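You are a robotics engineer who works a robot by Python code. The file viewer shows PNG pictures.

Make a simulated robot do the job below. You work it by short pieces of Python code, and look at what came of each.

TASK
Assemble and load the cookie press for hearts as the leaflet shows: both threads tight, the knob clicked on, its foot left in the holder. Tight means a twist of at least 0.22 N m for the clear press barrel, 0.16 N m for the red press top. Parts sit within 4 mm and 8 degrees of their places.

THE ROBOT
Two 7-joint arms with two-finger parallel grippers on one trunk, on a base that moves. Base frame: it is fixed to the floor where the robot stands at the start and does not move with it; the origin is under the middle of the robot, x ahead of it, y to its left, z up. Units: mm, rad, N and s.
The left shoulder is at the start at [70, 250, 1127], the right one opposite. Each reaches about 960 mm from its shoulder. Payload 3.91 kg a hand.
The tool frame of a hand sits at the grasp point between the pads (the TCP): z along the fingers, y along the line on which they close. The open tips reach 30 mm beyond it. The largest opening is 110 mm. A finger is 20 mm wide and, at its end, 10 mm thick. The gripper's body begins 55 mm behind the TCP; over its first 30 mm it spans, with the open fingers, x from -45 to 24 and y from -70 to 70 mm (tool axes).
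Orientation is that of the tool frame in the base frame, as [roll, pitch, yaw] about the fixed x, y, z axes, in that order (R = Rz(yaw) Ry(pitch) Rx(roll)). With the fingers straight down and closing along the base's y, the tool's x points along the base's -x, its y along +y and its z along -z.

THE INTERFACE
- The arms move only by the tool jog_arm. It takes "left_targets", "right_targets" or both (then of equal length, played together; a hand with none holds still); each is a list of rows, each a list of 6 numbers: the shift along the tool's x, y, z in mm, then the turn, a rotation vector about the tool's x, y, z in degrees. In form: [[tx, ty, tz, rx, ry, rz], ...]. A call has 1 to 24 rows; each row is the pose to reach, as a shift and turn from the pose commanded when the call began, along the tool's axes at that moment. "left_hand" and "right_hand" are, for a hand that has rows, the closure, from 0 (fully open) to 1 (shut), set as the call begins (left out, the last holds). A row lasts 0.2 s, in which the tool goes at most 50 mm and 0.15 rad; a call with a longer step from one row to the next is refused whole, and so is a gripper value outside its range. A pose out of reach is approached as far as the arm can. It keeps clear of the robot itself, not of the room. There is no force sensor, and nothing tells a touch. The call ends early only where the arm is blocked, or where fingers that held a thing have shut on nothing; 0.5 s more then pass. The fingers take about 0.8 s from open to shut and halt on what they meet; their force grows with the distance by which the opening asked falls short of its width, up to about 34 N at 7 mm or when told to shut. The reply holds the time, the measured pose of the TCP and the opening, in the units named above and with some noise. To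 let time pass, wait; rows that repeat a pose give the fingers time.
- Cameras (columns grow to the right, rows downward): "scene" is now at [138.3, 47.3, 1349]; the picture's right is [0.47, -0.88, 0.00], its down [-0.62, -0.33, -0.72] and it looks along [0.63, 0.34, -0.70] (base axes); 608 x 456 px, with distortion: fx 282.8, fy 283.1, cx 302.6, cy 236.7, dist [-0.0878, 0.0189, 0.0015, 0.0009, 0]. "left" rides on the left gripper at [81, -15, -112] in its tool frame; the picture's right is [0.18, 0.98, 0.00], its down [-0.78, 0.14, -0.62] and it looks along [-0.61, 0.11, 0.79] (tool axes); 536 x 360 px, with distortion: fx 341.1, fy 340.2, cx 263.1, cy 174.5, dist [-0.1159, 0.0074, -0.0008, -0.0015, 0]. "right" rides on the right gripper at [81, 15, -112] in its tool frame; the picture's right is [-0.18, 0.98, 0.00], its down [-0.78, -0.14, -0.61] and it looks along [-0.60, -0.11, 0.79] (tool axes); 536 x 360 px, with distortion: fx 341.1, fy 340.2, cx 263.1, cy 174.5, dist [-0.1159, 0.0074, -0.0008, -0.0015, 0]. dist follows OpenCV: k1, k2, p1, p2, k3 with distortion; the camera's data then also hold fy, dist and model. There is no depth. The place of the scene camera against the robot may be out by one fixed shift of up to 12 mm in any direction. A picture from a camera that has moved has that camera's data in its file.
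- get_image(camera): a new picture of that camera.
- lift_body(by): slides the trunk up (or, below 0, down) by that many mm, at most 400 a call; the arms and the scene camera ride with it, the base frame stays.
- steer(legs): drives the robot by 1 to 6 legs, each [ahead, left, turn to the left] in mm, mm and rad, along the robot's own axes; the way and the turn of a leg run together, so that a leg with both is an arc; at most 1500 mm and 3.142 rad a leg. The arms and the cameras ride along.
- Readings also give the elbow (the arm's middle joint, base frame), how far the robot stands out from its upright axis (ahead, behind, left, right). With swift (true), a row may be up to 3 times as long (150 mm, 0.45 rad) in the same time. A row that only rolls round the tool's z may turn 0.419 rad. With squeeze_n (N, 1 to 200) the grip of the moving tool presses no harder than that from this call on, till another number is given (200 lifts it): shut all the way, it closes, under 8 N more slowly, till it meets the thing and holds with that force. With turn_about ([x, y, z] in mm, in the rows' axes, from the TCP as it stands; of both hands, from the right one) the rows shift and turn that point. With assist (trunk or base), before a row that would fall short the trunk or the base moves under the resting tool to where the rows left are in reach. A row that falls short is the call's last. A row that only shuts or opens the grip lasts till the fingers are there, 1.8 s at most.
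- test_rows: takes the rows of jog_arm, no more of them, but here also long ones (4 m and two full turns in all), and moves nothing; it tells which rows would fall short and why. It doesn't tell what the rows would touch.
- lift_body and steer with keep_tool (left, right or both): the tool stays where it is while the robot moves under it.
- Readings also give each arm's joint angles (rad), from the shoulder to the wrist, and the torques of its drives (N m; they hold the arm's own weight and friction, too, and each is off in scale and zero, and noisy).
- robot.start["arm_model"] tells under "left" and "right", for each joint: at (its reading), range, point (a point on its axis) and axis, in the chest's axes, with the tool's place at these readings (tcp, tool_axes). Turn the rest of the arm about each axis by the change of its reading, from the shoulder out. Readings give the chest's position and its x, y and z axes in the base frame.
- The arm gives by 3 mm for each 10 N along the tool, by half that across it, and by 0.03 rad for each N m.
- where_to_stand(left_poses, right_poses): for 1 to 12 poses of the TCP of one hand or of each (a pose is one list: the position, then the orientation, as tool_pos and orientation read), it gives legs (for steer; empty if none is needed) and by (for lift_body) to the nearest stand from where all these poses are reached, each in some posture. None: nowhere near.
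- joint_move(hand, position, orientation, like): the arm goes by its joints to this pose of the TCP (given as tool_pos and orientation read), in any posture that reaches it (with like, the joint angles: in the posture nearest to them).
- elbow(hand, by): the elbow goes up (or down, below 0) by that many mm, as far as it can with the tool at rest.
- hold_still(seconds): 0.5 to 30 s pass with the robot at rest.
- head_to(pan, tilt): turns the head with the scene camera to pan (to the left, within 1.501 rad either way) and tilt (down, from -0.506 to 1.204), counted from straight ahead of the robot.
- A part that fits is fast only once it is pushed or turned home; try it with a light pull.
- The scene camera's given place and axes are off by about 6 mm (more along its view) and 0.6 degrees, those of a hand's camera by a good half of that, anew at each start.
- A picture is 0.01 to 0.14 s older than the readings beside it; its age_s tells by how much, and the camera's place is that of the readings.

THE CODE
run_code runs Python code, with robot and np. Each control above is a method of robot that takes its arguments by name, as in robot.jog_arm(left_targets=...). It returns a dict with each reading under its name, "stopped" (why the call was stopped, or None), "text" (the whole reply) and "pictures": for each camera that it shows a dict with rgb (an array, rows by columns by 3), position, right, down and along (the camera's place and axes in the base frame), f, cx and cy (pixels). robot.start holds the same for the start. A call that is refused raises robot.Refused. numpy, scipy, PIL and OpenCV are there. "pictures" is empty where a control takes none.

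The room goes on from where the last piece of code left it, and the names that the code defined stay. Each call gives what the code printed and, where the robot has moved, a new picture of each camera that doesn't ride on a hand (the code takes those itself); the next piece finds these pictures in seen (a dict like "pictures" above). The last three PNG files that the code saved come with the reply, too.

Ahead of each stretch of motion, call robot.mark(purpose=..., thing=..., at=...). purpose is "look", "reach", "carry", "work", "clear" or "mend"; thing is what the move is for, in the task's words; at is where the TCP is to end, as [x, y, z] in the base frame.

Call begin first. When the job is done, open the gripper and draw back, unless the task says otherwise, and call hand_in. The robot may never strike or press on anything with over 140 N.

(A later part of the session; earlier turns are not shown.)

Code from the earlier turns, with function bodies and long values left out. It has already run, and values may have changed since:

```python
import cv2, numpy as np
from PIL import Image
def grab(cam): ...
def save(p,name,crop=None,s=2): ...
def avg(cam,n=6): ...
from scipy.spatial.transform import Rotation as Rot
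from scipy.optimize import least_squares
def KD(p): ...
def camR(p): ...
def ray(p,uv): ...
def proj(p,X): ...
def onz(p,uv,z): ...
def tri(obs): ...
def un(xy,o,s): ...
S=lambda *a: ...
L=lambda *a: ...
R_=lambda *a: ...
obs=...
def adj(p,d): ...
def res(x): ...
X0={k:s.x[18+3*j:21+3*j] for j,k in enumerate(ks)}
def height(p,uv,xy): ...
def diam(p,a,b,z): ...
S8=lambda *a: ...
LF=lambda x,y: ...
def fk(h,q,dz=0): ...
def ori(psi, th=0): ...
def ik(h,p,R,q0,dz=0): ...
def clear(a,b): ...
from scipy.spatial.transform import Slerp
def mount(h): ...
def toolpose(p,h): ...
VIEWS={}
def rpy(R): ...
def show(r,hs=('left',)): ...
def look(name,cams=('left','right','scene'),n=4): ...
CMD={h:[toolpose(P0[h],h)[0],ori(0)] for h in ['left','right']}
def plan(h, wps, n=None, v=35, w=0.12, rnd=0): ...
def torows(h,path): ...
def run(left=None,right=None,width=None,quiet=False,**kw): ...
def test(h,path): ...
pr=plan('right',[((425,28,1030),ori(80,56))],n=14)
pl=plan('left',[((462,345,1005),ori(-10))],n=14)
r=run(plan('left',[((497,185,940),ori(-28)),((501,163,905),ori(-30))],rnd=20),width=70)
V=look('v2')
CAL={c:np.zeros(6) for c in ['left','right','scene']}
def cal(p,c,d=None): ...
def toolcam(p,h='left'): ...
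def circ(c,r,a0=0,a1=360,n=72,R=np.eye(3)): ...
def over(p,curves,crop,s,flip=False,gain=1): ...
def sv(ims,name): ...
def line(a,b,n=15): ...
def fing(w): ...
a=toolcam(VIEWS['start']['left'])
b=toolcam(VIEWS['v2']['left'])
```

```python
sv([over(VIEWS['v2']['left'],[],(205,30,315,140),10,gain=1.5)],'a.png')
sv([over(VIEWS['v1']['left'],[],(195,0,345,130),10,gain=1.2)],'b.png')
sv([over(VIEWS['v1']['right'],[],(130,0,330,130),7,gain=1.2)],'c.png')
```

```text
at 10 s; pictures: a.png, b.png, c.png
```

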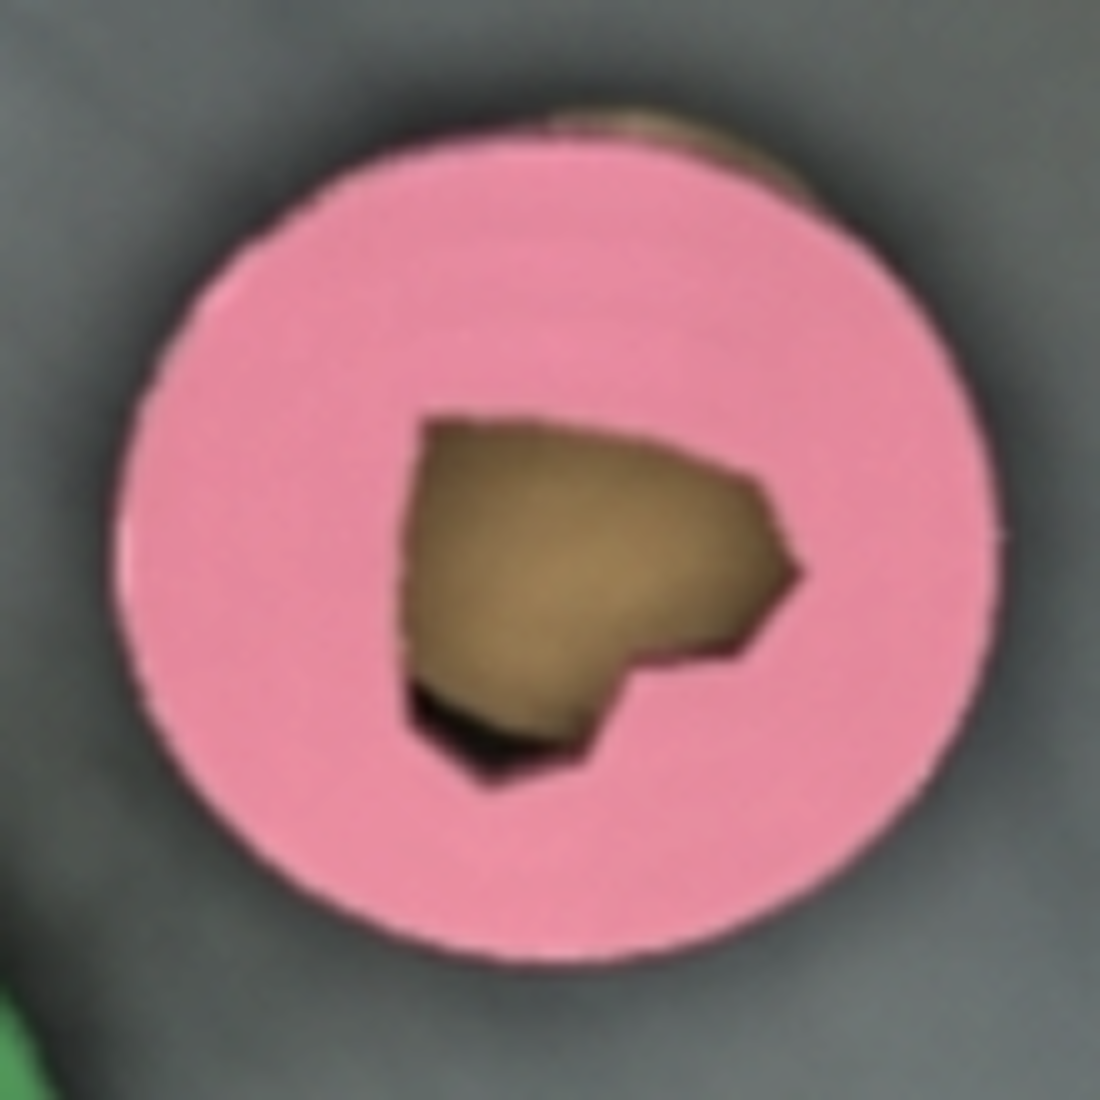

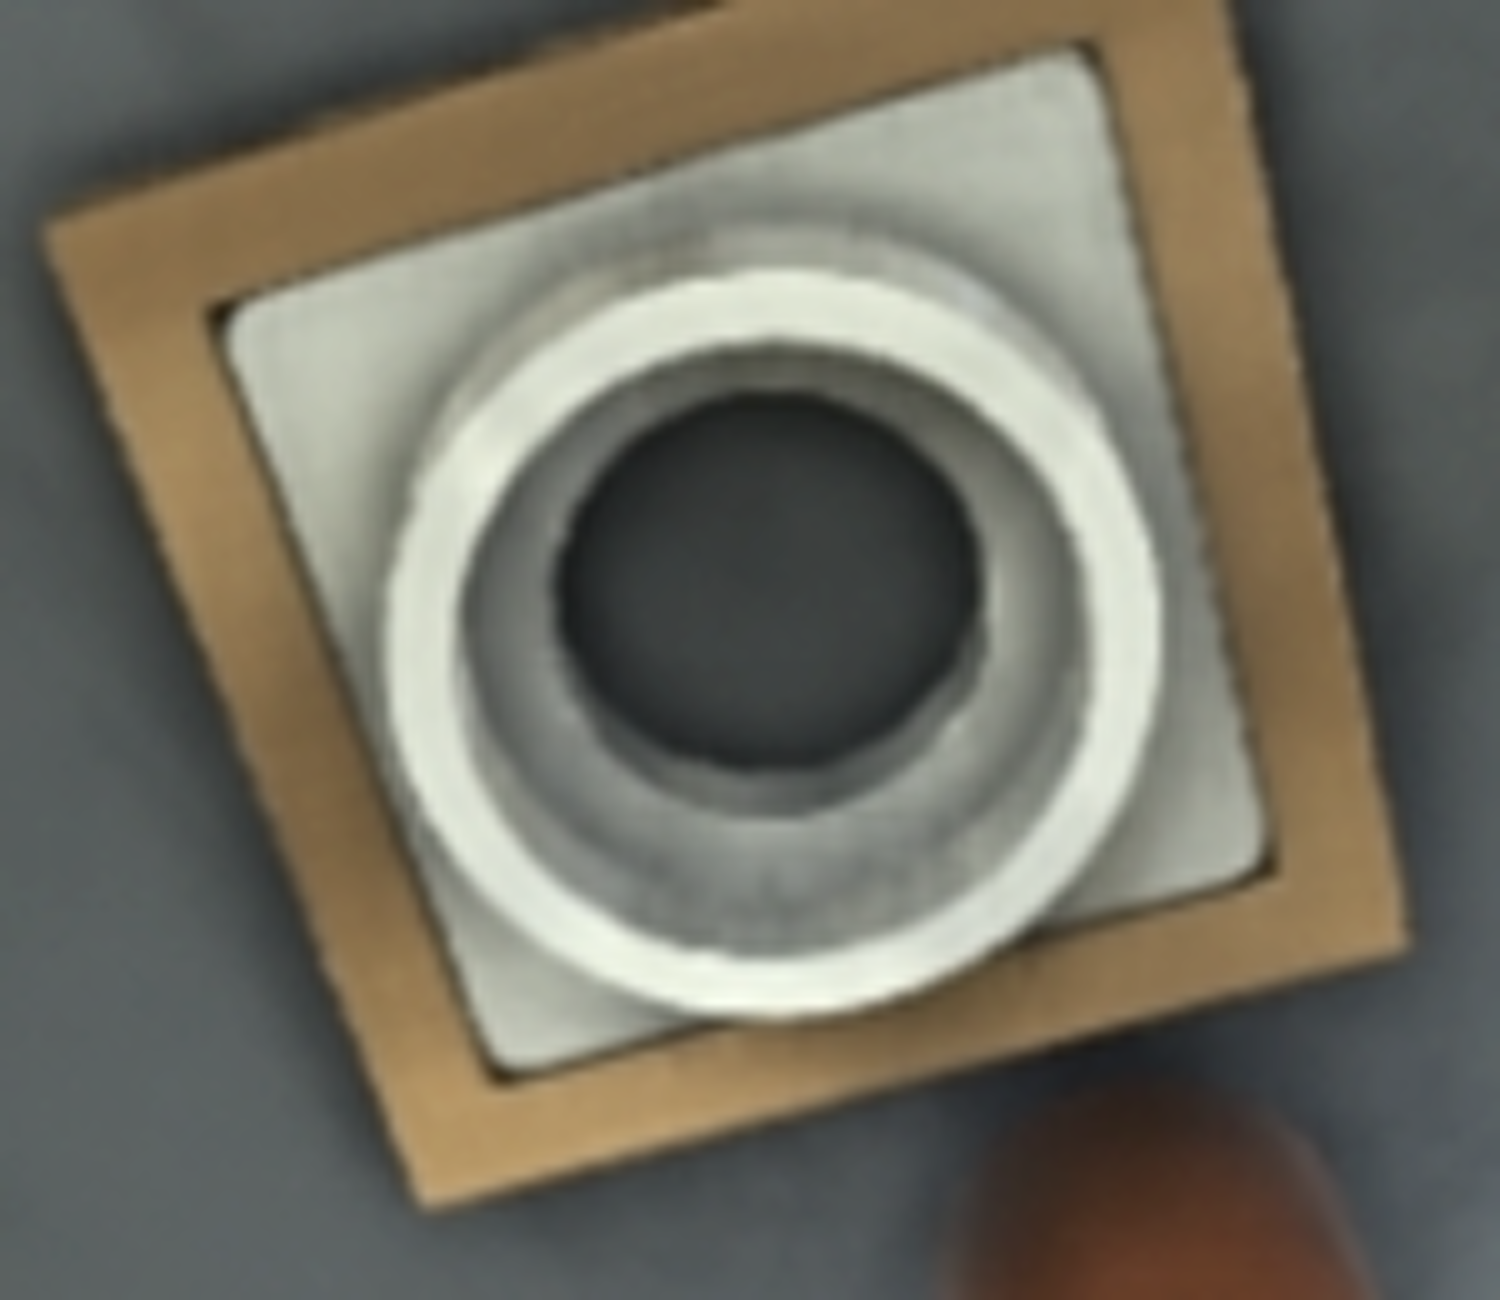

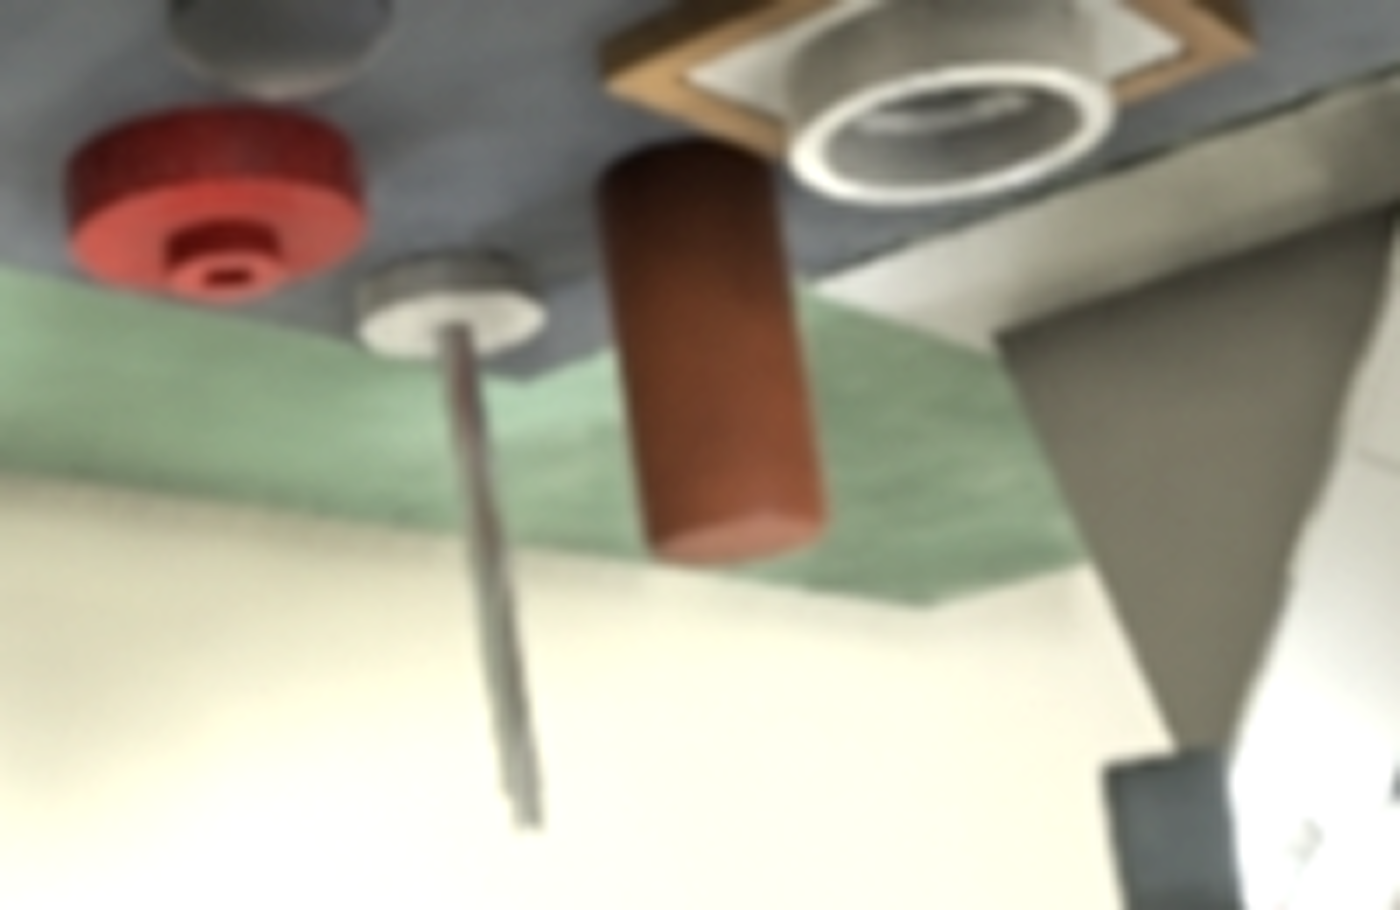

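```python
from scipy.ndimage import map_coordinates
def edges(p,X,T,rad=3,ch=None,pol=0,thr=4):
    # X pts, T tangents; returns ok, uv, normal (normal = outward given by T as 3D direction)
    uv=proj(p,X);t=proj(p,X+T[0]*.05)-uv;t/=np.linalg.norm(t,axis=1)[:,None]
    n=np.c_[t[:,1],-t[:,0]];o=proj(p,X+T[1]*.05)-uv;n*=np.where((n*o).sum(1)<0,-1,1)[:,None]
    s=np.arange(-rad-.75,rad+.76,.125);Q=uv[:,None]+n[:,None]*s[None,:,None]
    im=p['rgb'].astype(float)
    pr=np.stack([map_coordinates(im[...,k],[Q[...,1],Q[...,0]],order=3,mode='nearest') for k in range(3)],-1)
    g=(pr[:,12:]-pr[:,:-12])/1.5;s=s[6:-6]
    g=np.linalg.norm(g,axis=-1)/1.7 if ch is None else (g@np.array(ch))*pol
    i=g.argmax(1);m=g.max(1);H,W=im.shape[:2]
    e=uv+n*s[i][:,None]
    ok=(m>thr)&(i>0)&(i<len(s)-1)&(uv[:,0]>2)&(uv[:,1]>2)&(uv[:,0]<W-3)&(uv[:,1]<H-3)
    return ok,e,n
def handmask(p,h,w):
    q=cal(toolcam(p,h),h);m=np.zeros(p['rgb'].shape[:2],np.uint8)
    def box(xs,ys,zs):
        X=np.array([[x,y,z] for x in np.linspace(*xs,3) for y in np.linspace(*ys,5) for z in np.linspace(*zs,3)]);cv2.fillConvexPoly(m,cv2.convexHull(proj(q,X).round().astype(np.int32)),1)
    for s in(-1,1):
        box((-11,11),(s*w/2,s*(w/2+12)),(-55,31));box((-11,11),(s*w/2,s*(w/2+17)),(-55,12))
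    box((-24,22),(-72,72),(-80,-55));m[270:]=1
    return cv2.dilate(m,np.ones((7,7),np.uint8))
GR=[1/3]*3
PAR={};PRI={}
def par(k,v,sd=None,mu=None):
    PAR[k]=np.array(v,float).ravel()
    if sd is not None: PRI[k]=(PAR[k].copy() if mu is None else np.array(mu,float),np.ones(len(PAR[k]))*sd)
for c in CAL: par('cal_'+c,np.zeros(6),np.array([3,3,4,5,5,5])*(2 if c=='scene' else 1))
par('pink',[501,162,838.5,25.5],30);par('star',[476,236.5,838.5,25.5],30);par('green',[519,95.6,838.5,25.5],30)
par('rim',[481.7,351.5,845,31.5,26],30);par('dough',[551,391,905,21],30);par('cap',[627,324,840,30,847,11.5],30);par('pist',[621,415,833,22.3],30)
for k in['hFL','hFR','hNR']: par(k,X0[k],30)
par('hNL',[423.6,383,831],30);par('tip',[10,0,30],[.5,.7,.5])
par('hT',[490,160,838],30);par('hN',[506,163,838],30)
def cam(v,c):
    p=VIEWS[v][c];k='v_%s_%s'%(v,c)
    if k not in PAR: par(k,np.zeros(6),[.4,.4,.4,1,1,1])
    return cal(p,c,PAR['cal_'+c]+PAR[k])
def tcam(h='left'): return cal(toolcam(VIEWS['start'][h],h),h,PAR['cal_'+h])
PO=[]
def pobs(v,c,f,uv,sd=.5):
    if isinstance(f,str): f=(lambda k:lambda:PAR[k][:3])(f)
    PO.append((v,c,f,np.array(uv,float),sd))
for k in['hFL','hFR','hNR']:
    for c,uv in obs[k].items(): pobs('start',c,k,uv,.6)
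B=lambda *a:un(a,(195,0),10);Cc=lambda *a:un(a,(130,0),7);A=lambda *a:un(a,(205,30),10);H2=lambda *a:un(a,(0,0),2)
pobs('v1','left','hNR',B(40,228));pobs('v1','left','hFR',B(425,1214));pobs('v1','left','hFL',B(1413,944))
pobs('v1','right','hFR',Cc(600,88));pobs('v1','right','hNL',Cc(1261,48));pobs('start','scene','hNL',S(250,745))
for k,k2 in[('pink','pink'),('star','star'),('green','green'),('rim','rim'),('dough','dough'),('pist','piston')]:
    for c,uv in obs[k2].items(): pobs('start',c,k,uv,2)
for v,c,k,uv in[('v1','left','rim',B(772,645)),('v1','left','pink',H2(118,172)),('v1','left','star',H2(268,113)),('v1','left','dough',H2(640,353)),('v1','left','cap',H2(486,386)),('v2','left','pink',A(557,575)),('v1','right','rim',Cc(952,135)),('v1','right','dough',Cc(740,537)),('v1','right','cap',Cc(218,235)),('v1','right','pist',Cc(453,325))]: pobs(v,c,k,uv,3)
def tip(sx,sy,w): return lambda:np.array([sx*PAR['tip'][0],sy*(w/2+PAR['tip'][1]),PAR['tip'][2]])
for sx,sy,w,uv in[(1,-1,110,un((497,155),(90,70),10)),(-1,-1,110,un((510,552),(90,70),10)),(1,1,110,un((300,148),(355,110),10)),(-1,1,110,un((158,483),(355,110),10)),(1,-1,70.1,un((515,175),(135,75),10)),(1,1,70.1,un((247,125),(320,105),10)),(-1,1,70.1,un((125,478),(320,105),10))]:
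    pobs(None,'left',tip(sx,sy,w),uv,.4)
for sx,sy,uv in[(1,-1,H2(311,265)),(-1,-1,H2(336,326)),(1,1,H2(768,193)),(-1,1,H2(767,263))]: pobs(None,'right',tip(sx,sy,110.2),uv,.7)
EO={}
def resid(parts=False):
    cc={};r={}
    def gc(v,c):
        if (v,c) not in cc: cc[v,c]=tcam(c) if v is None else cam(v,c)
        return cc[v,c]
    r['pts']=np.ravel([(proj(gc(v,c),f())-uv)/sd for v,c,f,uv,sd in PO])
    for k,(v,c,f,ok,e,n,sd) in EO.items():
        r[k]=((proj(gc(v,c),f()[0][ok])-e[ok])*n[ok]).sum(1)/sd if ok.any() else np.zeros(0)
    r['pri']=np.concatenate([(PAR[k]-m)/s for k,(m,s) in PRI.items()])
    return r if parts else np.concatenate(list(r.values()))
def solve(keys=None):
    resid();keys=keys or list(PAR);sz=np.cumsum([0]+[len(PAR[k]) for k in keys]);npri=sum(len(m) for m,s in PRI.values())
    def f(x):
        for i,k in enumerate(keys): PAR[k]=x[sz[i]:sz[i+1]].copy()
        r=resid();d=r[:-npri];r[:-npri]=np.sign(d)*np.sqrt(2*np.log1p(d*d/2));return r
    s=least_squares(f,np.concatenate([PAR[k] for k in keys]),max_nfev=15,diff_step=None);f(s.x)
    sd=np.sqrt(np.diag(np.linalg.pinv(s.jac.T@s.jac)))
    for c in CAL: CAL[c]=PAR['cal_'+c].copy()
    return {k:sd[sz[i]:sz[i+1]] for i,k in enumerate(keys)}
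import time;t0=time.time()
SD=solve()
for k in PAR: print(k,PAR[k],SD[k].round(1))
print(resid(True)['pts'].round(1),time.time()-t0)
```

```text
cal_left [ 0.199  0.583  7.681 -2.256 -2.4    5.396] [0.6 0.6 1.  3.4 3.7 1.6]
cal_right [-2.744 -0.132 -3.646  6.149 -0.787 -2.447] [0.6 0.6 1.  3.  3.  2. ]
cal_scene [ 2.769  4.764 -1.091 -6.579  8.007  1.874] [4.4 4.5 5.7 6.5 6.4 7.5]
pink [502.453 157.876 830.874  25.5  ] [ 2.2  1.4  4.6 30. ]
star [477.738 234.175 831.432  25.5  ] [ 1.7  1.6  3.4 30. ]
green [518.374  90.237 835.132  25.5  ] [ 8.9  2.3 16.7 30. ]
rim [484.114 350.462 837.743  31.5    26.   ] [ 1.6  1.5  2.9 30.  30. ]
dough [554.643 389.096 897.812  21.   ] [ 2.6  1.7  3.4 30. ]
cap [632.278 320.657 829.249  30.    847.     11.5  ] [ 4.3  3.3  4.4 30.  30.  30. ]
pist [625.822 413.702 825.691  22.3  ] [ 3.1  2.4  3.8 30. ]
hFL [516.717 410.172 823.703] [1.1 1.  1.9]
hFR [544.893 318.407 823.946] [0.9 0.8 1.5]
hNR [453.263 290.871 823.047] [0.8 0.7 1.7]
hNL [426.029 383.584 822.936] [1.1 2.6 2. ]
tip [ 9.727  0.507 29.847] [0.1 0.3 0.5]
hT [490. 160. 838.] [30. 30. 30.]
hN [506. 163. 838.] [30. 30. 30.]
v_start_scene [ 0.012  0.021 -0.003 -0.066  0.08   0.019] [0.4 0.4 0.4 1.  1.  1. ]
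v_start_left [-0.233 -0.085 -0.16   0.328 -0.704 -0.145] [0.4 0.4 0.4 0.9 0.9 1. ]
v_start_right [-0.083 -0.055  0.038  0.105 -0.274 -0.206] [0.4 0.4 0.4 1.  1.  1. ]
v_v1_left [ 0.349  0.312  0.112 -0.65   0.685  0.156] [0.4 0.4 0.4 0.9 0.9 1. ]
v_v1_right [ 0.124 -0.1   -0.03   0.319  0.333  0.215] [0.4 0.4 0.4 1.  1.  1. ]
v_v2_left [-0.009 -0.013 -0.003  0.016 -0.011 -0.003] [0.4 0.4 0.4 1.  1.  1. ]
[ 0.4 -0.4 -0.1 -0.4 -0.2 -0.3  0.  -0.4 -0.5  0.3 -0.2 -0.  -0.3  1.1 -0.6 -0.4 -0.   0.1  0.4  0.4  0.4  0.1  0.2  0.3  0.5 -0.5 -0.   0.  -0.   0.1 -0.1
 -0.   0.   0.1 -0.1 -0.   0.  -0.1 -0.  -0.  -0.1 -0.1 -0.1  0.   0.1  0.1 -0.1  0.1  0.1 -0.1  0.3  0.  -0.1 -0.1  0.2  0.2 -0.   0.1  0.1 -0.   0.1  0.2
  0.   0.2 -0.1  0.1  0.2  0.1 -0.   0.1 -0.1 -0.1  0.3 -0.2  0.   0.   0.2 -0.1  0.2 -0.   0.3  0.6  0.7 -1.3  0.9 -0.1 -0.5  0.4 -1.1 -0.2 -0.   0.5 -0.5
 -0.6 -0.6 -0.2  0.5  1.   0.3 -0.6 -0.4  0.4] 3.255939483642578
at 10 s; pictures: none, as the robot has not moved
```

```python
WID={}
def cf(k,iz=2,ir=3,a0=0,a1=355,n=48):
    a=np.radians(np.linspace(a0,a1,n));O=np.c_[np.cos(a),np.sin(a),0*a];T=np.c_[-np.sin(a),np.cos(a),0*a]
    return lambda:(np.r_[PAR[k][:2],PAR[k][iz]]+O*PAR[k][ir],(T,O))
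def lf(a,b,out,n=14):
    def f():
        A_,B_=(PAR[a][:3],PAR[b][:3]) if isinstance(a,str) else (a(),b())
        return A_+(B_-A_)*np.linspace(.1,.9,n)[:,None],((B_-A_)/np.linalg.norm(B_-A_),np.array(out,float))
    return f
ED={}
def eobs(v,c,name,f,ch=None,pol=0,sd=.4,thr=6): ED[v,c,name]=(f,ch,pol,sd,thr)
def extract(rad=2.5,only=None):
    for (v,c,name),(f,ch,pol,sd,thr) in ED.items():
        if only and v not in only: continue
        p=cam(v,c);X,T=f();ok,e,n=edges(p,X,T,rad,ch,pol,thr)
        if c!='scene':
            m=handmask(p,c,WID.get(v,110) if c=='left' else 110);ii=np.clip(e.round().astype(int),0,[535,359]);ok&=m[ii[:,1],ii[:,0]]==0
        EO[v,c,name]=(v,c,f,ok,e,n,sd)
WID['v2']=70
for v,c in[('start','left'),('lifted','left'),('v1','left'),('start','right'),('lifted','right'),('v1','right'),('start','scene'),('v1','scene')]:
    sd=.4 if c=='left' else .6
    eobs(v,c,'rimo',cf('rim'),GR,-1,sd);eobs(v,c,'rimi',cf('rim',2,4),GR,1,sd)
    if (v,c)!=('v1','right'):
        eobs(v,c,'star',cf('star'),[.5,.5,0],-1,sd)
        if c!='left' or v=='v1': eobs(v,c,'pink',cf('pink'),[1,0,0],-1,sd)
eobs('v2','left','pink',cf('pink'),[1,0,0],-1);eobs('v2','left','star',cf('star'),[.5,.5,0],-1)
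for v,c in[('v1','left'),('v2','left'),('start','right'),('start','scene'),('v1','scene')]: eobs(v,c,'green',cf('green'),[-.5,1,-.5],-1,.8)
PAR['cap'][[2,4]]=[831,840]
for v,c in[('v1','left'),('v2','left'),('v1','right'),('start','scene')]: eobs(v,c,'cap',cf('cap'),[1,-.3,-.3],-1,.6)
for v,c in[('start','left'),('v1','left'),('v1','right'),('start','scene')]:
    d=PAR['dough'][:2]-VIEWS[v][c]['position'][:2];az=np.degrees(np.arctan2(d[1],d[0]))
    eobs(v,c,'dough',cf('dough',a0=az-90,a1=az+90,n=24),[.5,-.5,-.5],-1,.6)
for rad in(3,2):
    extract(rad);SD=solve()
for k in PAR: print(k,PAR[k],SD[k].round(1))
def rep():
    r=resid(True)
    print([(k,len(r[k]),round(float(np.mean(r[k])*EO[k][-1]),2),round(float(np.std(r[k])*EO[k][-1]),2)) for k in EO if len(r[k])])
rep();print(resid(True)['pts'].round(1))
```

```text
cal_left [-0.254  1.106  7.752  0.912  0.105  6.824] [0.2 0.4 0.6 1.7 1.3 1. ]
cal_right [-2.961  0.143 -3.207  7.867  0.841 -3.051] [0.4 0.4 0.7 1.7 1.6 1.1]
cal_scene [-2.063  3.36   0.966 -9.372 16.54   7.334] [2.3 1.9 1.2 2.5 3.1 1.7]
pink [502.921 157.82  830.055  25.27 ] [0.4 0.3 0.8 0.1]
star [478.032 234.442 830.224  25.307] [0.4 0.3 0.7 0. ]
green [520.983  90.386 829.404  25.311] [0.5 0.4 0.9 0.1]
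rim [484.943 351.297 838.019  32.044  26.387] [0.4 0.3 0.7 0.1 0. ]
dough [554.773 389.461 898.404  19.266] [0.5 0.3 0.8 0.2]
cap [631.76  321.424 829.825  29.911 847.     11.5  ] [ 0.6  0.4  0.7  0.1 30.  30. ]
pist [625.628 414.271 824.832  22.3  ] [ 2.9  2.2  3.5 30. ]
hFL [516.653 410.999 823.045] [0.8 0.5 1.4]
hFR [544.605 319.146 823.31 ] [0.6 0.5 0.9]
hNR [453.13  291.501 822.043] [0.5 0.4 1.2]
hNL [425.112 381.893 823.29 ] [0.9 1.9 1.4]
tip [ 9.717  0.47  29.756] [0.1 0.2 0.5]
hT [490. 160. 838.] [30. 30. 30.]
hN [506. 163. 838.] [30. 30. 30.]
v_start_scene [-0.038  0.012 -0.04  -0.145 -0.165 -0.209] [0.4 0.4 0.4 0.8 0.8 0.9]
v_start_left [-0.173  0.144 -0.157 -0.075 -0.387 -0.135] [0.3 0.3 0.3 0.8 0.8 0.8]
v_start_right [-0.203 -0.05   0.022  0.276 -0.577  0.033] [0.3 0.3 0.3 0.8 0.8 0.8]
v_v1_left [ 0.661  0.334  0.297 -0.983  0.92   0.889] [0.3 0.3 0.3 0.8 0.8 0.7]
v_v1_right [ 0.297 -0.128 -0.123  0.474  0.792  0.609] [0.4 0.4 0.4 0.9 0.9 0.9]
v_v2_left [-0.153 -0.032 -0.112  0.272  0.148 -0.513] [0.3 0.3 0.3 0.9 0.9 0.8]
v_lifted_left [-0.193 -0.061 -0.181  0.453 -0.583  0.02 ] [0.3 0.3 0.3 0.8 0.8 0.8]
v_lifted_right [ 0.083  0.01   0.252 -0.256  0.09  -0.701] [0.3 0.3 0.3 0.8 0.8 0.8]
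v_v1_scene [0.029 0.003 0.043 0.051 0.331 0.282] [0.4 0.4 0.4 0.8 0.8 0.9]
[(('start', 'left', 'rimo'), 48, -0.02, 0.27), (('start', 'left', 'rimi'), 45, -0.0, 0.3), (('start', 'left', 'star'), 40, -0.03, 0.2), (('lifted', 'left', 'rimo'), 48, 0.0, 0.23), (('lifted', 'left', 'rimi'), 48, -0.01, 0.19), (('lifted', 'left', 'star'), 42, -0.11, 0.27), (('v1', 'left', 'rimo'), 47, 0.06, 0.27), (('v1', 'left', 'rimi'), 48, -0.07, 0.37), (('v1', 'left', 'star'), 39, 0.05, 0.22), (('v1', 'left', 'pink'), 36, -0.05, 0.3), (('start', 'right', 'rimo'), 45, -0.09, 0.13), (('start', 'right', 'rimi'), 48, 0.17, 0.24), (('start', 'right', 'star'), 48, -0.08, 0.14), (('start', 'right', 'pink'), 48, -0.18, 0.22), (('lifted', 'right', 'rimo'), 48, -0.09, 0.11), (('lifted', 'right', 'rimi'), 48, 0.11, 0.16), (('lifted', 'right', 'star'), 48, -0.12, 0.12), (('lifted', 'right', 'pink'), 48, -0.22, 0.24), (('v1', 'right', 'rimo'), 48, -0.2, 0.14), (('v1', 'right', 'rimi'), 48, 0.41, 0.19), (('start', 'scene', 'rimo'), 47, -0.12, 0.26), (('start', 'scene', 'rimi'), 48, 0.14, 0.13), (('start', 'scene', 'star'), 48, -0.01, 0.09), (('start', 'scene', 'pink'), 48, -0.14, 0.16), (('v1', 'scene', 'rimo'), 47, -0.24, 0.28), (('v1', 'scene', 'rimi'), 48, 0.18, 0.14), (('v1', 'scene', 'star'), 48, -0.02, 0.12), (('v1', 'scene', 'pink'), 48, -0.02, 0.08), (('v2', 'left', 'pink'), 48, 0.11, 0.24), (('v2', 'left', 'star'), 22, 0.11, 0.12), (('v1', 'left', 'green'), 24, -0.12, 0.28), (('v2', 'left', 'green'), 20, 0.04, 0.3), (('start', 'right', 'green'), 48, -0.03, 0.24), (('start', 'scene', 'green'), 48, -0.02, 0.18), (('v1', 'scene', 'green'), 48, 0.06, 0.13), (('v1', 'left', 'cap'), 47, -0.0, 0.16), (('v2', 'left', 'cap'), 27, -0.02, 0.24), (('v1', 'right', 'cap'), 48, -0.02, 0.41), (('start', 'scene',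 'cap'), 48, -0.07, 0.16), (('start', 'left', 'dough'), 10, 0.18, 0.18), (('v1', 'left', 'dough'), 24, -0.09, 0.31), (('v1', 'right', 'dough'), 24, 0.04, 0.26), (('start', 'scene', 'dough'), 23, -0.12, 0.51)]
[-1.1 -0.1  0.   0.  -0.1  0.1 -1.1 -0.3 -0.6  0.4  0.1  0.  -0.8  1.7 -0.3 -0.1 -0.   0.2  0.1  0.2  0.1 -0.2 -0.1  0.  -0.1 -0.3 -0.3  0.3 -0.2  1.6 -0.
 -0.1 -0.1  0.3 -0.1  0.1  0.   0.1 -0.1  0.2 -0.   0.  -0.   0.2 -0.2 -0.1 -0.1  0.8  0.3  0.5 -0.1 -0.1 -0.3  0.3 -0.3  0.2 -0.1  0.1 -0.   0.   0.1  0.6
 -0.2  0.4 -0.2  0.2  0.1  0.3 -0.1  0.3 -0.   0.  -0.   0.1 -0.2  0.3  0.1  0.2  0.  -0.   0.4  0.7  0.7 -0.9  0.7 -0.3 -0.6  0.2 -0.8 -0.1 -0.1  0.3 -0.5
 -0.6 -1.1 -0.3 -0.1  1.1  0.5 -0.6 -0.2  0.6]
at 10 s; pictures: none, as the robot has not moved
```

```python
def now(): return toolpose(grab('left'),'left')
def rebase(): CMD['left'][0]=now()[0]
rebase()
robot.mark(purpose='reach',thing='heart disc',at=[502.9,157.8,856.3])
r=run(plan('left',[((502.9,157.8,856.3),None)],n=4),width=62)
V=look('v3');WID['v3']=62
sv(over(cam('v3','left'),[circ(PAR['pink'],25.3)],(130,60,400,230),5,gain=1.5),'l.png')
```

```text
t 10.7 stopped None chest [5.6, -0.6, 1326.5]
left [499.8, 158.3, 857.3] [3.141, 0.0, 2.617] w 61.9 
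  q [0.869, 0.654, -1.407, 1.773, 0.972, -1.415, 0.595] 
  tau [20.71, 5.4, 8.32, 4.63, -0.04, 0.17, -0.07] elbow [323.0, 480.4, 1116.1]
   left at [501.548 158.593 855.675] err [-1.352  0.793 -0.625] mrad [ 0.394  0.184 -1.057]
at 11 s; pictures: scene, l.png
```

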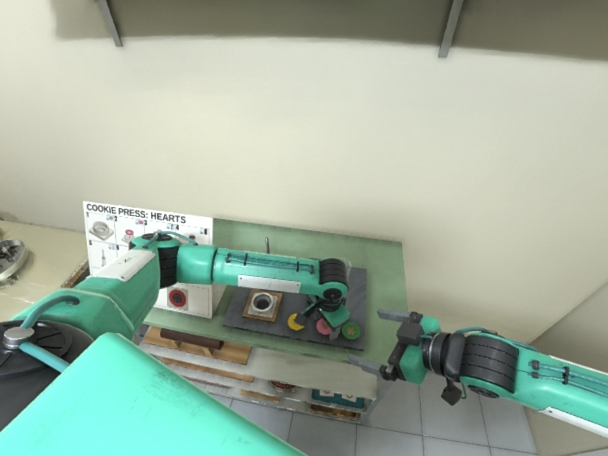

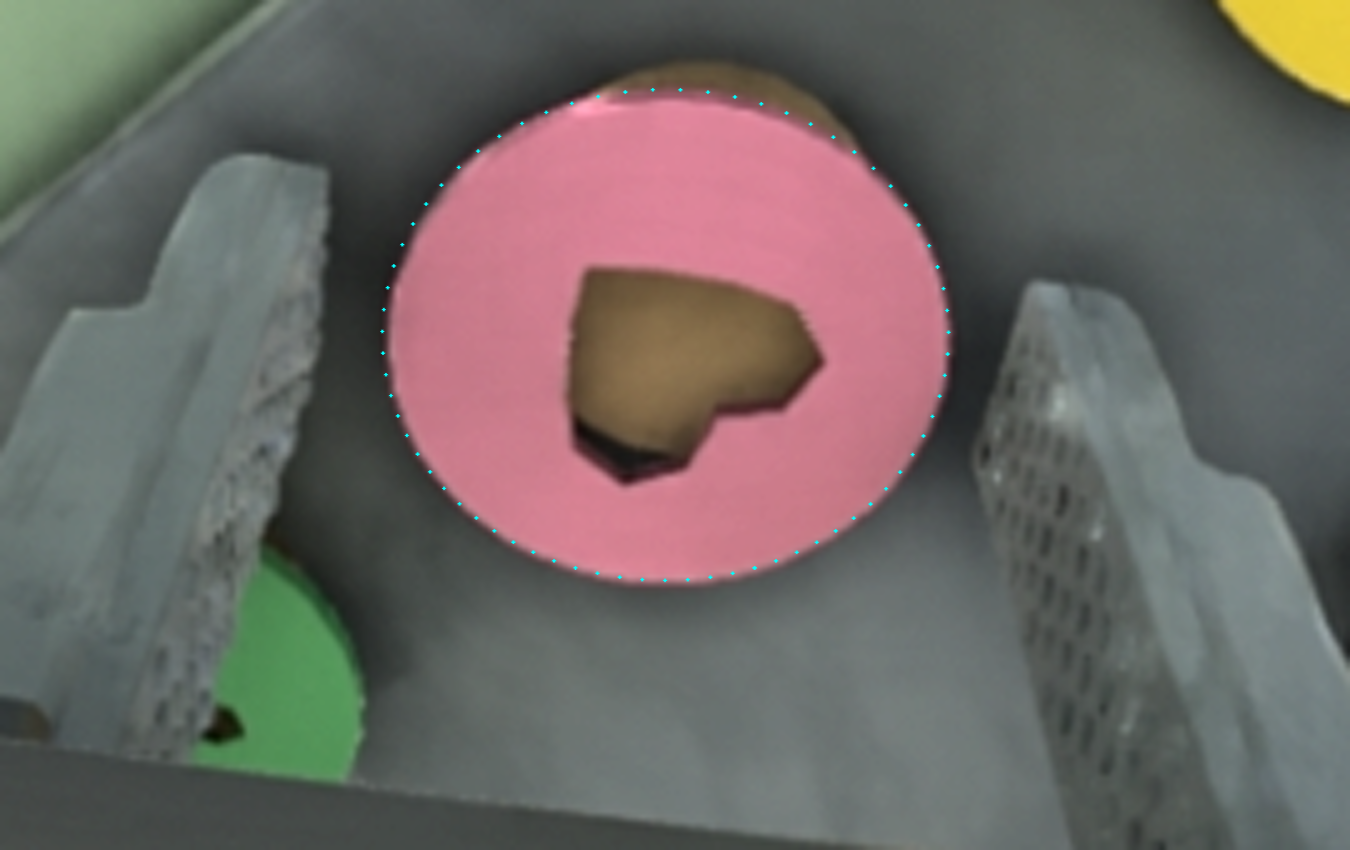

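```python
eobs('v3','left','pink',cf('pink'),[1,0,0],-1);eobs('v3','left','star',cf('star'),[.5,.5,0],-1);eobs('v3','left','green',cf('green'),[-.5,1,-.5],-1,.8)
Z=lambda *a:un(a,(130,60),5)
for sx,sy,uv in[(1,-1,Z(330,169)),(1,1,Z(1030,280)),(-1,1,Z(972,460))]: pobs(None,'left',tip(sx,sy,61.9),uv,.5)
for rad in(3,2):
    extract(rad);SD=solve()
for k in ['cal_left','pink','rim','tip','v_v3_left','v_v2_left','v_v1_left']: print(k,PAR[k],SD[k].round(1))
def truetool(v,h='left'):
    a=cam(v,h);b=tcam(h);R=camR(a)@camR(b).T;return a['position']-R@b['position'],R
p,R=truetool('v3');print(p,R.T@(PAR['pink'][:3]-p))
def fitcirc(p,c,r,fixr=True,fixz=False,ch=None,pol=0,arcs=((0,355),),rads=(5,2.5,1.5),mask=None,R=np.eye(3),thr=4):
    a=np.radians(np.concatenate([np.arange(a0,a1+.1,4) for a0,a1 in arcs]));O=np.c_[np.cos(a),np.sin(a),0*a]@R.T;T=np.c_[-np.sin(a),np.cos(a),0*a]@R.T
    x=np.r_[c[:3],r].astype(float);fr=[0,1]+([] if fixz else [2])+([] if fixr else [3])
    for rad in rads:
        ok,e,n=edges(p,x[:3]+O*x[3],(T,O),rad,ch,pol,thr)
        if mask is not None: ii=np.clip(e.round().astype(int),0,[535,359]);ok&=mask[ii[:,1],ii[:,0]]==0
        def f(y): x[fr]=y;return ((proj(p,x[:3]+O[ok]*x[3])-e[ok])*n[ok]).sum(1)
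        s=least_squares(f,x[fr],loss='cauchy',f_scale=.5);r_=f(s.x)
    print('   circle',x,'n',ok.sum(),'/',len(ok),'mad',np.median(np.abs(r_)).round(2));return x
def tview(v): q=tcam();q['rgb']=VIEWS[v]['left']['rgb'];return q
x=fitcirc(tview('v3'),[-1,0,26],25.3,ch=[1,0,0],pol=-1)
```

```text
cal_left [-0.367  1.06   7.701  0.664  0.625  6.72 ] [0.2 0.4 0.6 1.5 1.2 0.9]
pink [503.161 157.816 829.91   25.247] [0.4 0.3 0.7 0.1]
rim [485.04  351.34  838.     32.047  26.393] [0.4 0.2 0.6 0.  0. ]
tip [ 9.745  0.467 29.736] [0.1 0.2 0.5]
v_v3_left [-0.124 -0.194 -0.257  0.27  -0.116  0.092] [0.3 0.3 0.3 0.9 0.9 0.8]
v_v2_left [-0.078  0.034  0.065  0.191  0.235 -0.557] [0.3 0.3 0.3 0.9 0.9 0.7]
v_v1_left [ 0.685  0.364  0.356 -1.054  0.977  0.785] [0.3 0.3 0.2 0.8 0.8 0.6]
[501.182 158.577 855.737] [-2.11   0.329 25.826]
   circle [-2.673  0.452 26.588 25.3  ] n 83 / 89 mad 0.13
at 11 s; pictures: none, as the robot has not moved
```

```python
def grip(width,**kw): return run([tuple(CMD['left'])],width=width,**kw)
r=grip(0,squeeze_n=15)
V=look('v4');x=fitcirc(tview('v4'),[-2.6,0,26.5],25.27,ch=[1,0,0],pol=-1,arcs=((-60,60),(120,240)))
if 46<r['left_width']<52:
    robot.mark(purpose='carry',thing='heart disc',at=[483,352.5,880])
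    p=CMD['left'][0]
    r=run(plan('left',[(p+[0,0,42],None),((484,340,898),None),((483,352.5,882),None)],rnd=20,v=30))
    V=look('v5');WID['v5']=50
    x=fitcirc(tview('v5'),x,25.27,ch=[1,0,0],pol=-1,arcs=((-60,60),(120,240)))
    sv(over(cam('v5','left'),[circ(PAR['rim'],32),circ(PAR['rim'],26.4)],(130,20,400,230),5,gain=1.2),'l.png')
    sv(over(cam('v5','right'),[circ(PAR['rim'],32,n=24)],(200,0,330,100),8,flip=True),'r.png')
```

```text
t 11.9 stopped None chest [5.6, -0.5, 1326.5]
left [500.3, 157.9, 857.5] [-3.14, -0.007, 2.617] w 49.3 
  q [0.871, 0.653, -1.405, 1.77, 0.977, -1.417, 0.592] 
  tau [21.44, 5.21, 8.31, 4.47, 0.07, -0.09, -0.12] elbow [322.3, 474.0, 1116.4]
   left at [501.499 158.511 856.474] err [-1.401  0.711  0.174] mrad [-0.342  5.647 -2.348]
   circle [-1.504  0.071 26.164 25.27 ] n 55 / 62 mad 0.12
t 14.2 stopped None chest [5.1, 1.1, 1327.4]
left [480.3, 354.8, 882.5] [3.14, 0.001, 2.618] w 49.3 
  q [0.829, 1.089, -1.333, 1.869, 1.112, -1.265, 0.286] 
  tau [16.05, 11.22, 8.19, 3.37, -0.06, 0.17, -0.02] elbow [220.7, 594.9, 1191.7]
   left at [480.761 356.515 881.292] err [-2.239  4.015 -0.708] mrad [ 0.936 -1.518 -0.265]
   circle [ 0.037 -0.565 23.998 25.27 ] n 52 / 62 mad 0.38
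at 14 s; pictures: scene, l.png, r.png
```

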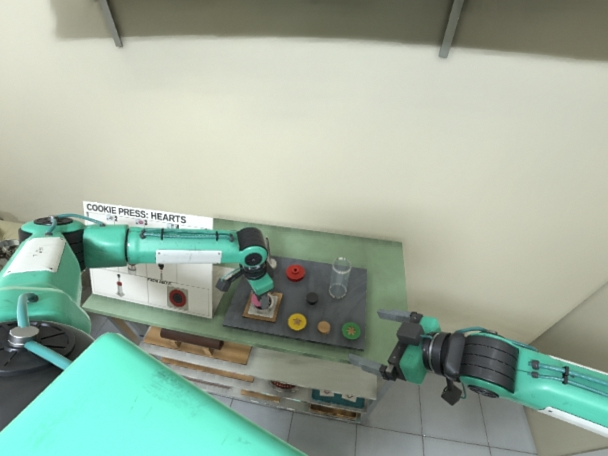

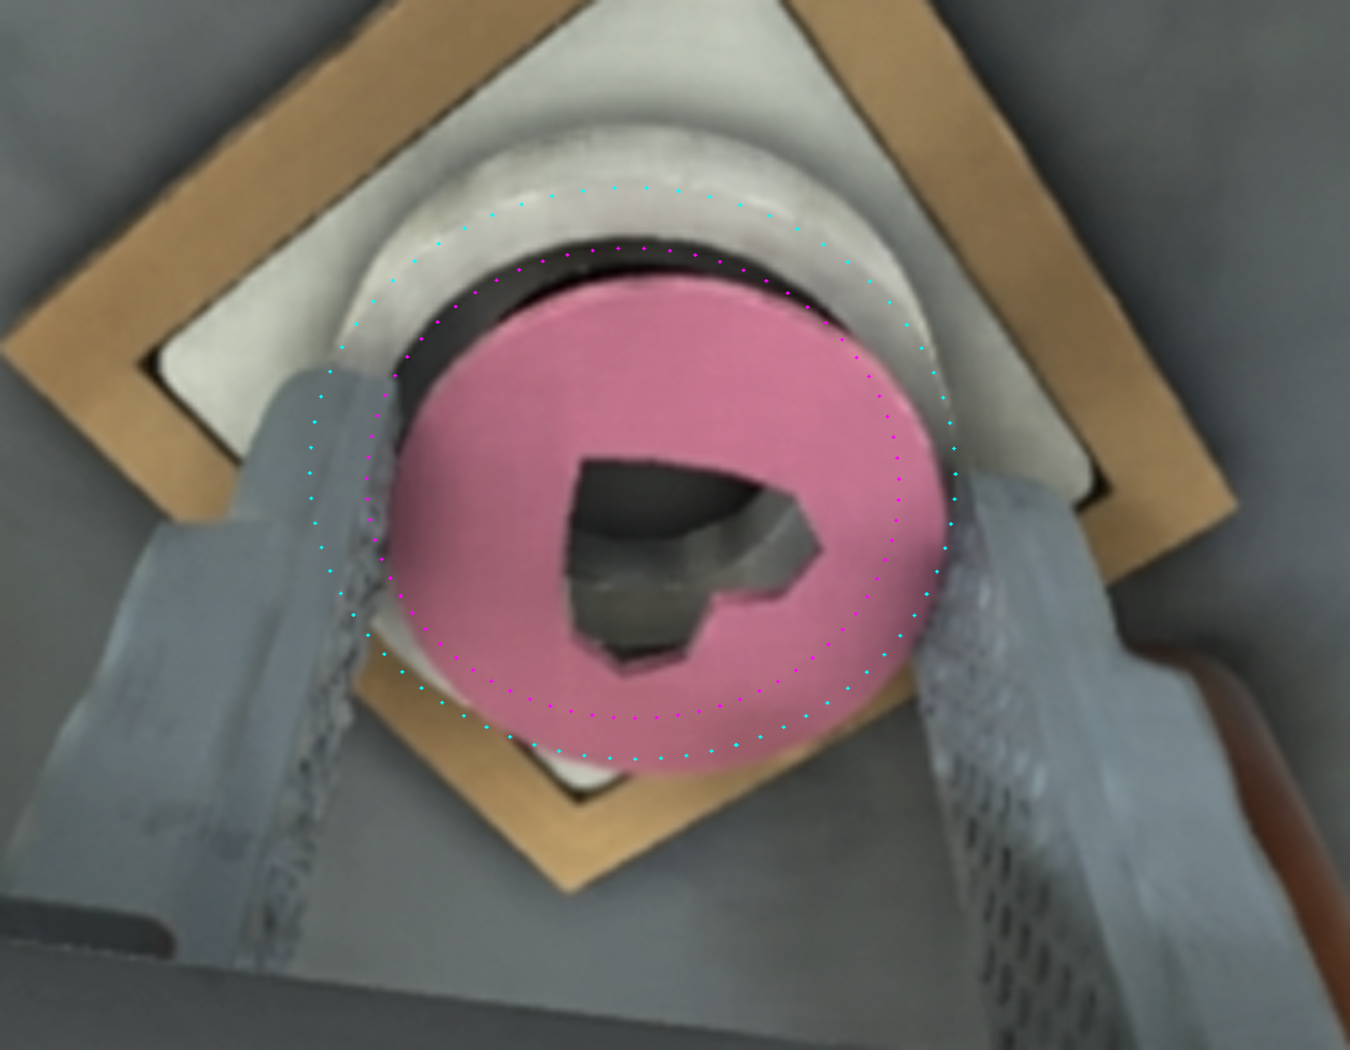

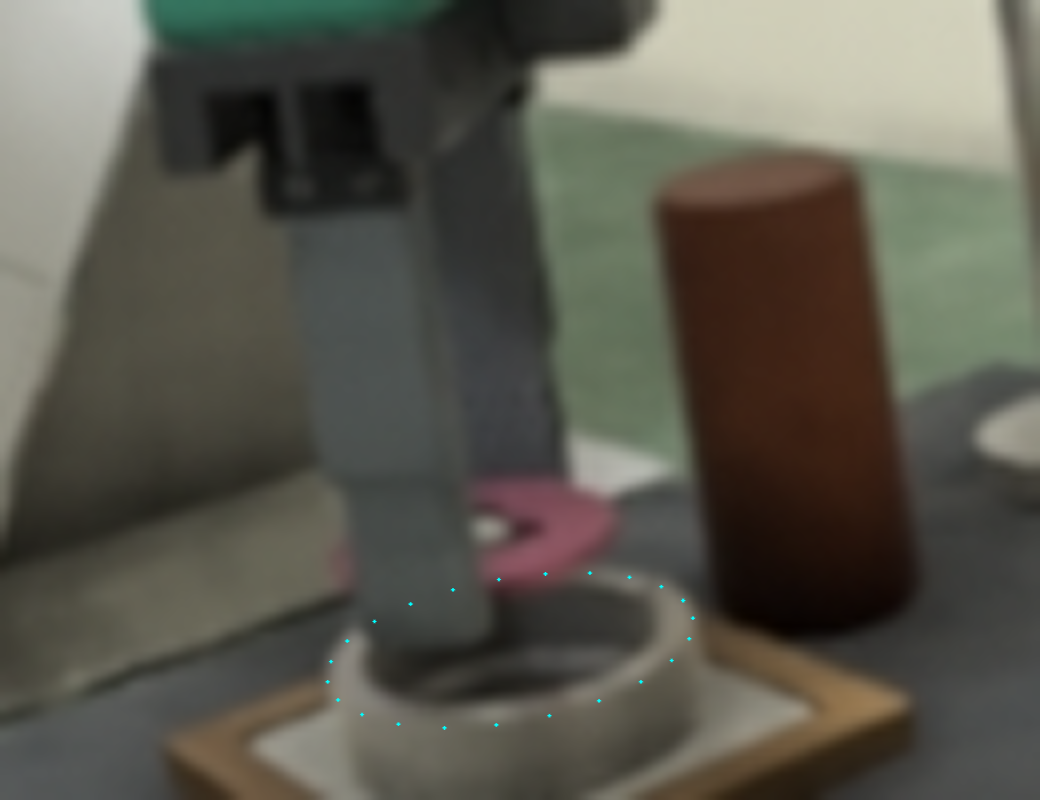

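```python
def cam(v,c):
    p=VIEWS[v][c];k='v_%s_%s'%(v,c)
    if k not in PAR: par(k,np.zeros(6),[.6,.6,.6,2,2,2])
    return cal(p,c,PAR['cal_'+c]+PAR[k])
for k in PRI:
    if k.startswith('v_'): PRI[k]=(np.zeros(6),np.array([.6,.6,.6,2,2,2]))
Z=lambda *a:un(a,(130,20),5)
pobs('v5','left','hNR',Z(-3,352));pobs('v5','left','hFR',Z(570,895));pobs('v5','left','hFL',Z(1240,510))
eobs('v5','left','rimi',cf('rim',2,4,a0=110,a1=215,n=24),GR,1)
for v,c in[('start','left'),('lifted','left'),('v1','left'),('start','right'),('lifted','right')]:
    eobs(v,c,'hr',lf('hNR','hFR',[.3,-.95,0]),[1,0,-1],-1,.6)
    eobs(v,c,'hl',lf('hNL','hFL',[-.3,.95,0]),[1,0,-1],-1,.6)
for rad in(3.5,2):
    extract(rad);SD=solve()
for k in ['cal_left','pink','rim','tip','v_v5_left','v_v3_left','v_v2_left','v_v1_left','hNR','hFR','hFL','hNL']: print(k,PAR[k],SD[k].round(1))
p,R=truetool('v5');print(p,R.T@(PAR['rim'][:3]-p))
for v in ['v3','v4','v5']:
    x=fitcirc(tview(v),[-1.5,0,26],25.27,ch=[1,-1,0],pol=-1)
    x=fitcirc(tview(v),[-1.5,0,26.5],25.27,ch=[1,-1,0],pol=-1,fixr=False,fixz=True)
```

```text
cal_left [-0.482  1.27   7.868  2.311  1.38   6.43 ] [0.3 0.4 0.7 1.8 1.5 1.1]
pink [503.048 157.9   829.621  25.25 ] [0.5 0.4 0.8 0.1]
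rim [484.773 351.483 837.75   32.057  26.408] [0.5 0.3 0.8 0.1 0. ]
tip [ 9.728  0.456 29.793] [0.1 0.2 0.5]
v_v5_left [-0.155  0.491  0.421 -0.675 -0.383  0.253] [0.4 0.4 0.4 1.7 1.7 1.8]
v_v3_left [-0.074 -0.404 -0.315  0.372 -0.132 -0.408] [0.4 0.4 0.4 1.7 1.6 1.3]
v_v2_left [-0.093  0.008  0.04   0.805  0.553 -0.917] [0.4 0.4 0.4 1.5 1.4 1.1]
v_v1_left [ 0.644  0.215  0.113 -1.527  1.369  0.829] [0.4 0.4 0.3 1.4 1.3 1. ]
hNR [453.329 291.297 821.344] [0.5 0.4 0.9]
hFR [545.683 318.986 821.131] [0.6 0.4 0.9]
hFL [516.827 411.44  822.219] [0.6 0.4 1. ]
hNL [425.209 384.573 821.808] [0.9 0.5 0.9]
[481.368 356.081 881.314] [-5.183 -2.343 43.568]
   circle [-1.996  0.269 25.896 25.27 ] n 89 / 89 mad 0.14
   circle [-2.348  0.34  26.5   25.391] n 89 / 89 mad 0.14
   circle [-1.335  0.056 26.207 25.27 ] n 84 / 89 mad 0.23
   circle [-1.506  0.084 26.5   25.326] n 84 / 89 mad 0.23
   circle [-1.203  0.061 26.326 25.27 ] n 86 / 89 mad 0.34
   circle [-1.314  0.082 26.5   25.302] n 86 / 89 mad 0.32
at 14 s; pictures: none, as the robot has not moved
```

```python
def rel(d,n=3,**kw):
    p,R=CMD['left'];return run(plan('left',[(p+R@np.array(d,float),None)],n=n),**kw)
def relw(d,n=3,**kw):
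    p,R=CMD['left'];return run(plan('left',[(p+np.array(d,float),None)],n=n),**kw)
robot.mark(purpose='carry',thing='heart disc',at=[483.6,352,869])
r=rel([-3.9,-2.4,12])
V=look('v6');WID['v6']=50
sv(over(cam('v6','left'),[circ(PAR['rim'],32),circ(PAR['rim'],26.4),[PAR[k] for k in['hNR','hFR','hFL']]],(110,20,410,240),5,gain=1.2),'l.png')
sv(over(cam('v6','right'),[circ(PAR['rim'],32,n=24)],(200,0,330,100),8,flip=True),'r.png')
p,R=now();c=R.T@(PAR['rim'][:3]-p);print(c)
x=fitcirc(tview('v6'),c,26.4,fixz=True,ch=[0,1,0],pol=1,arcs=((-50,50),))
```

```text
t 15.2 stopped None chest [5.1, 1.1, 1327.4]
left [483.2, 349.8, 868.8] [3.141, -0.001, 2.618] w 49.3 
  q [0.817, 1.065, -1.339, 1.845, 1.094, -1.253, 0.291] 
  tau [16.44, 11.9, 8.02, 3.89, -0.08, 0.07, -0.03] elbow [226.4, 588.4, 1187.2]
   left at [484.199 349.572 869.234] err [-0.978  1.101 -0.766] mrad [-0.911 -1.407 -2.016]
[ 0.515  1.943 31.483]
   circle [-0.806  2.016 31.483 26.4  ] n 26 / 26 mad 0.06
at 15 s; pictures: scene, l.png, r.png
```

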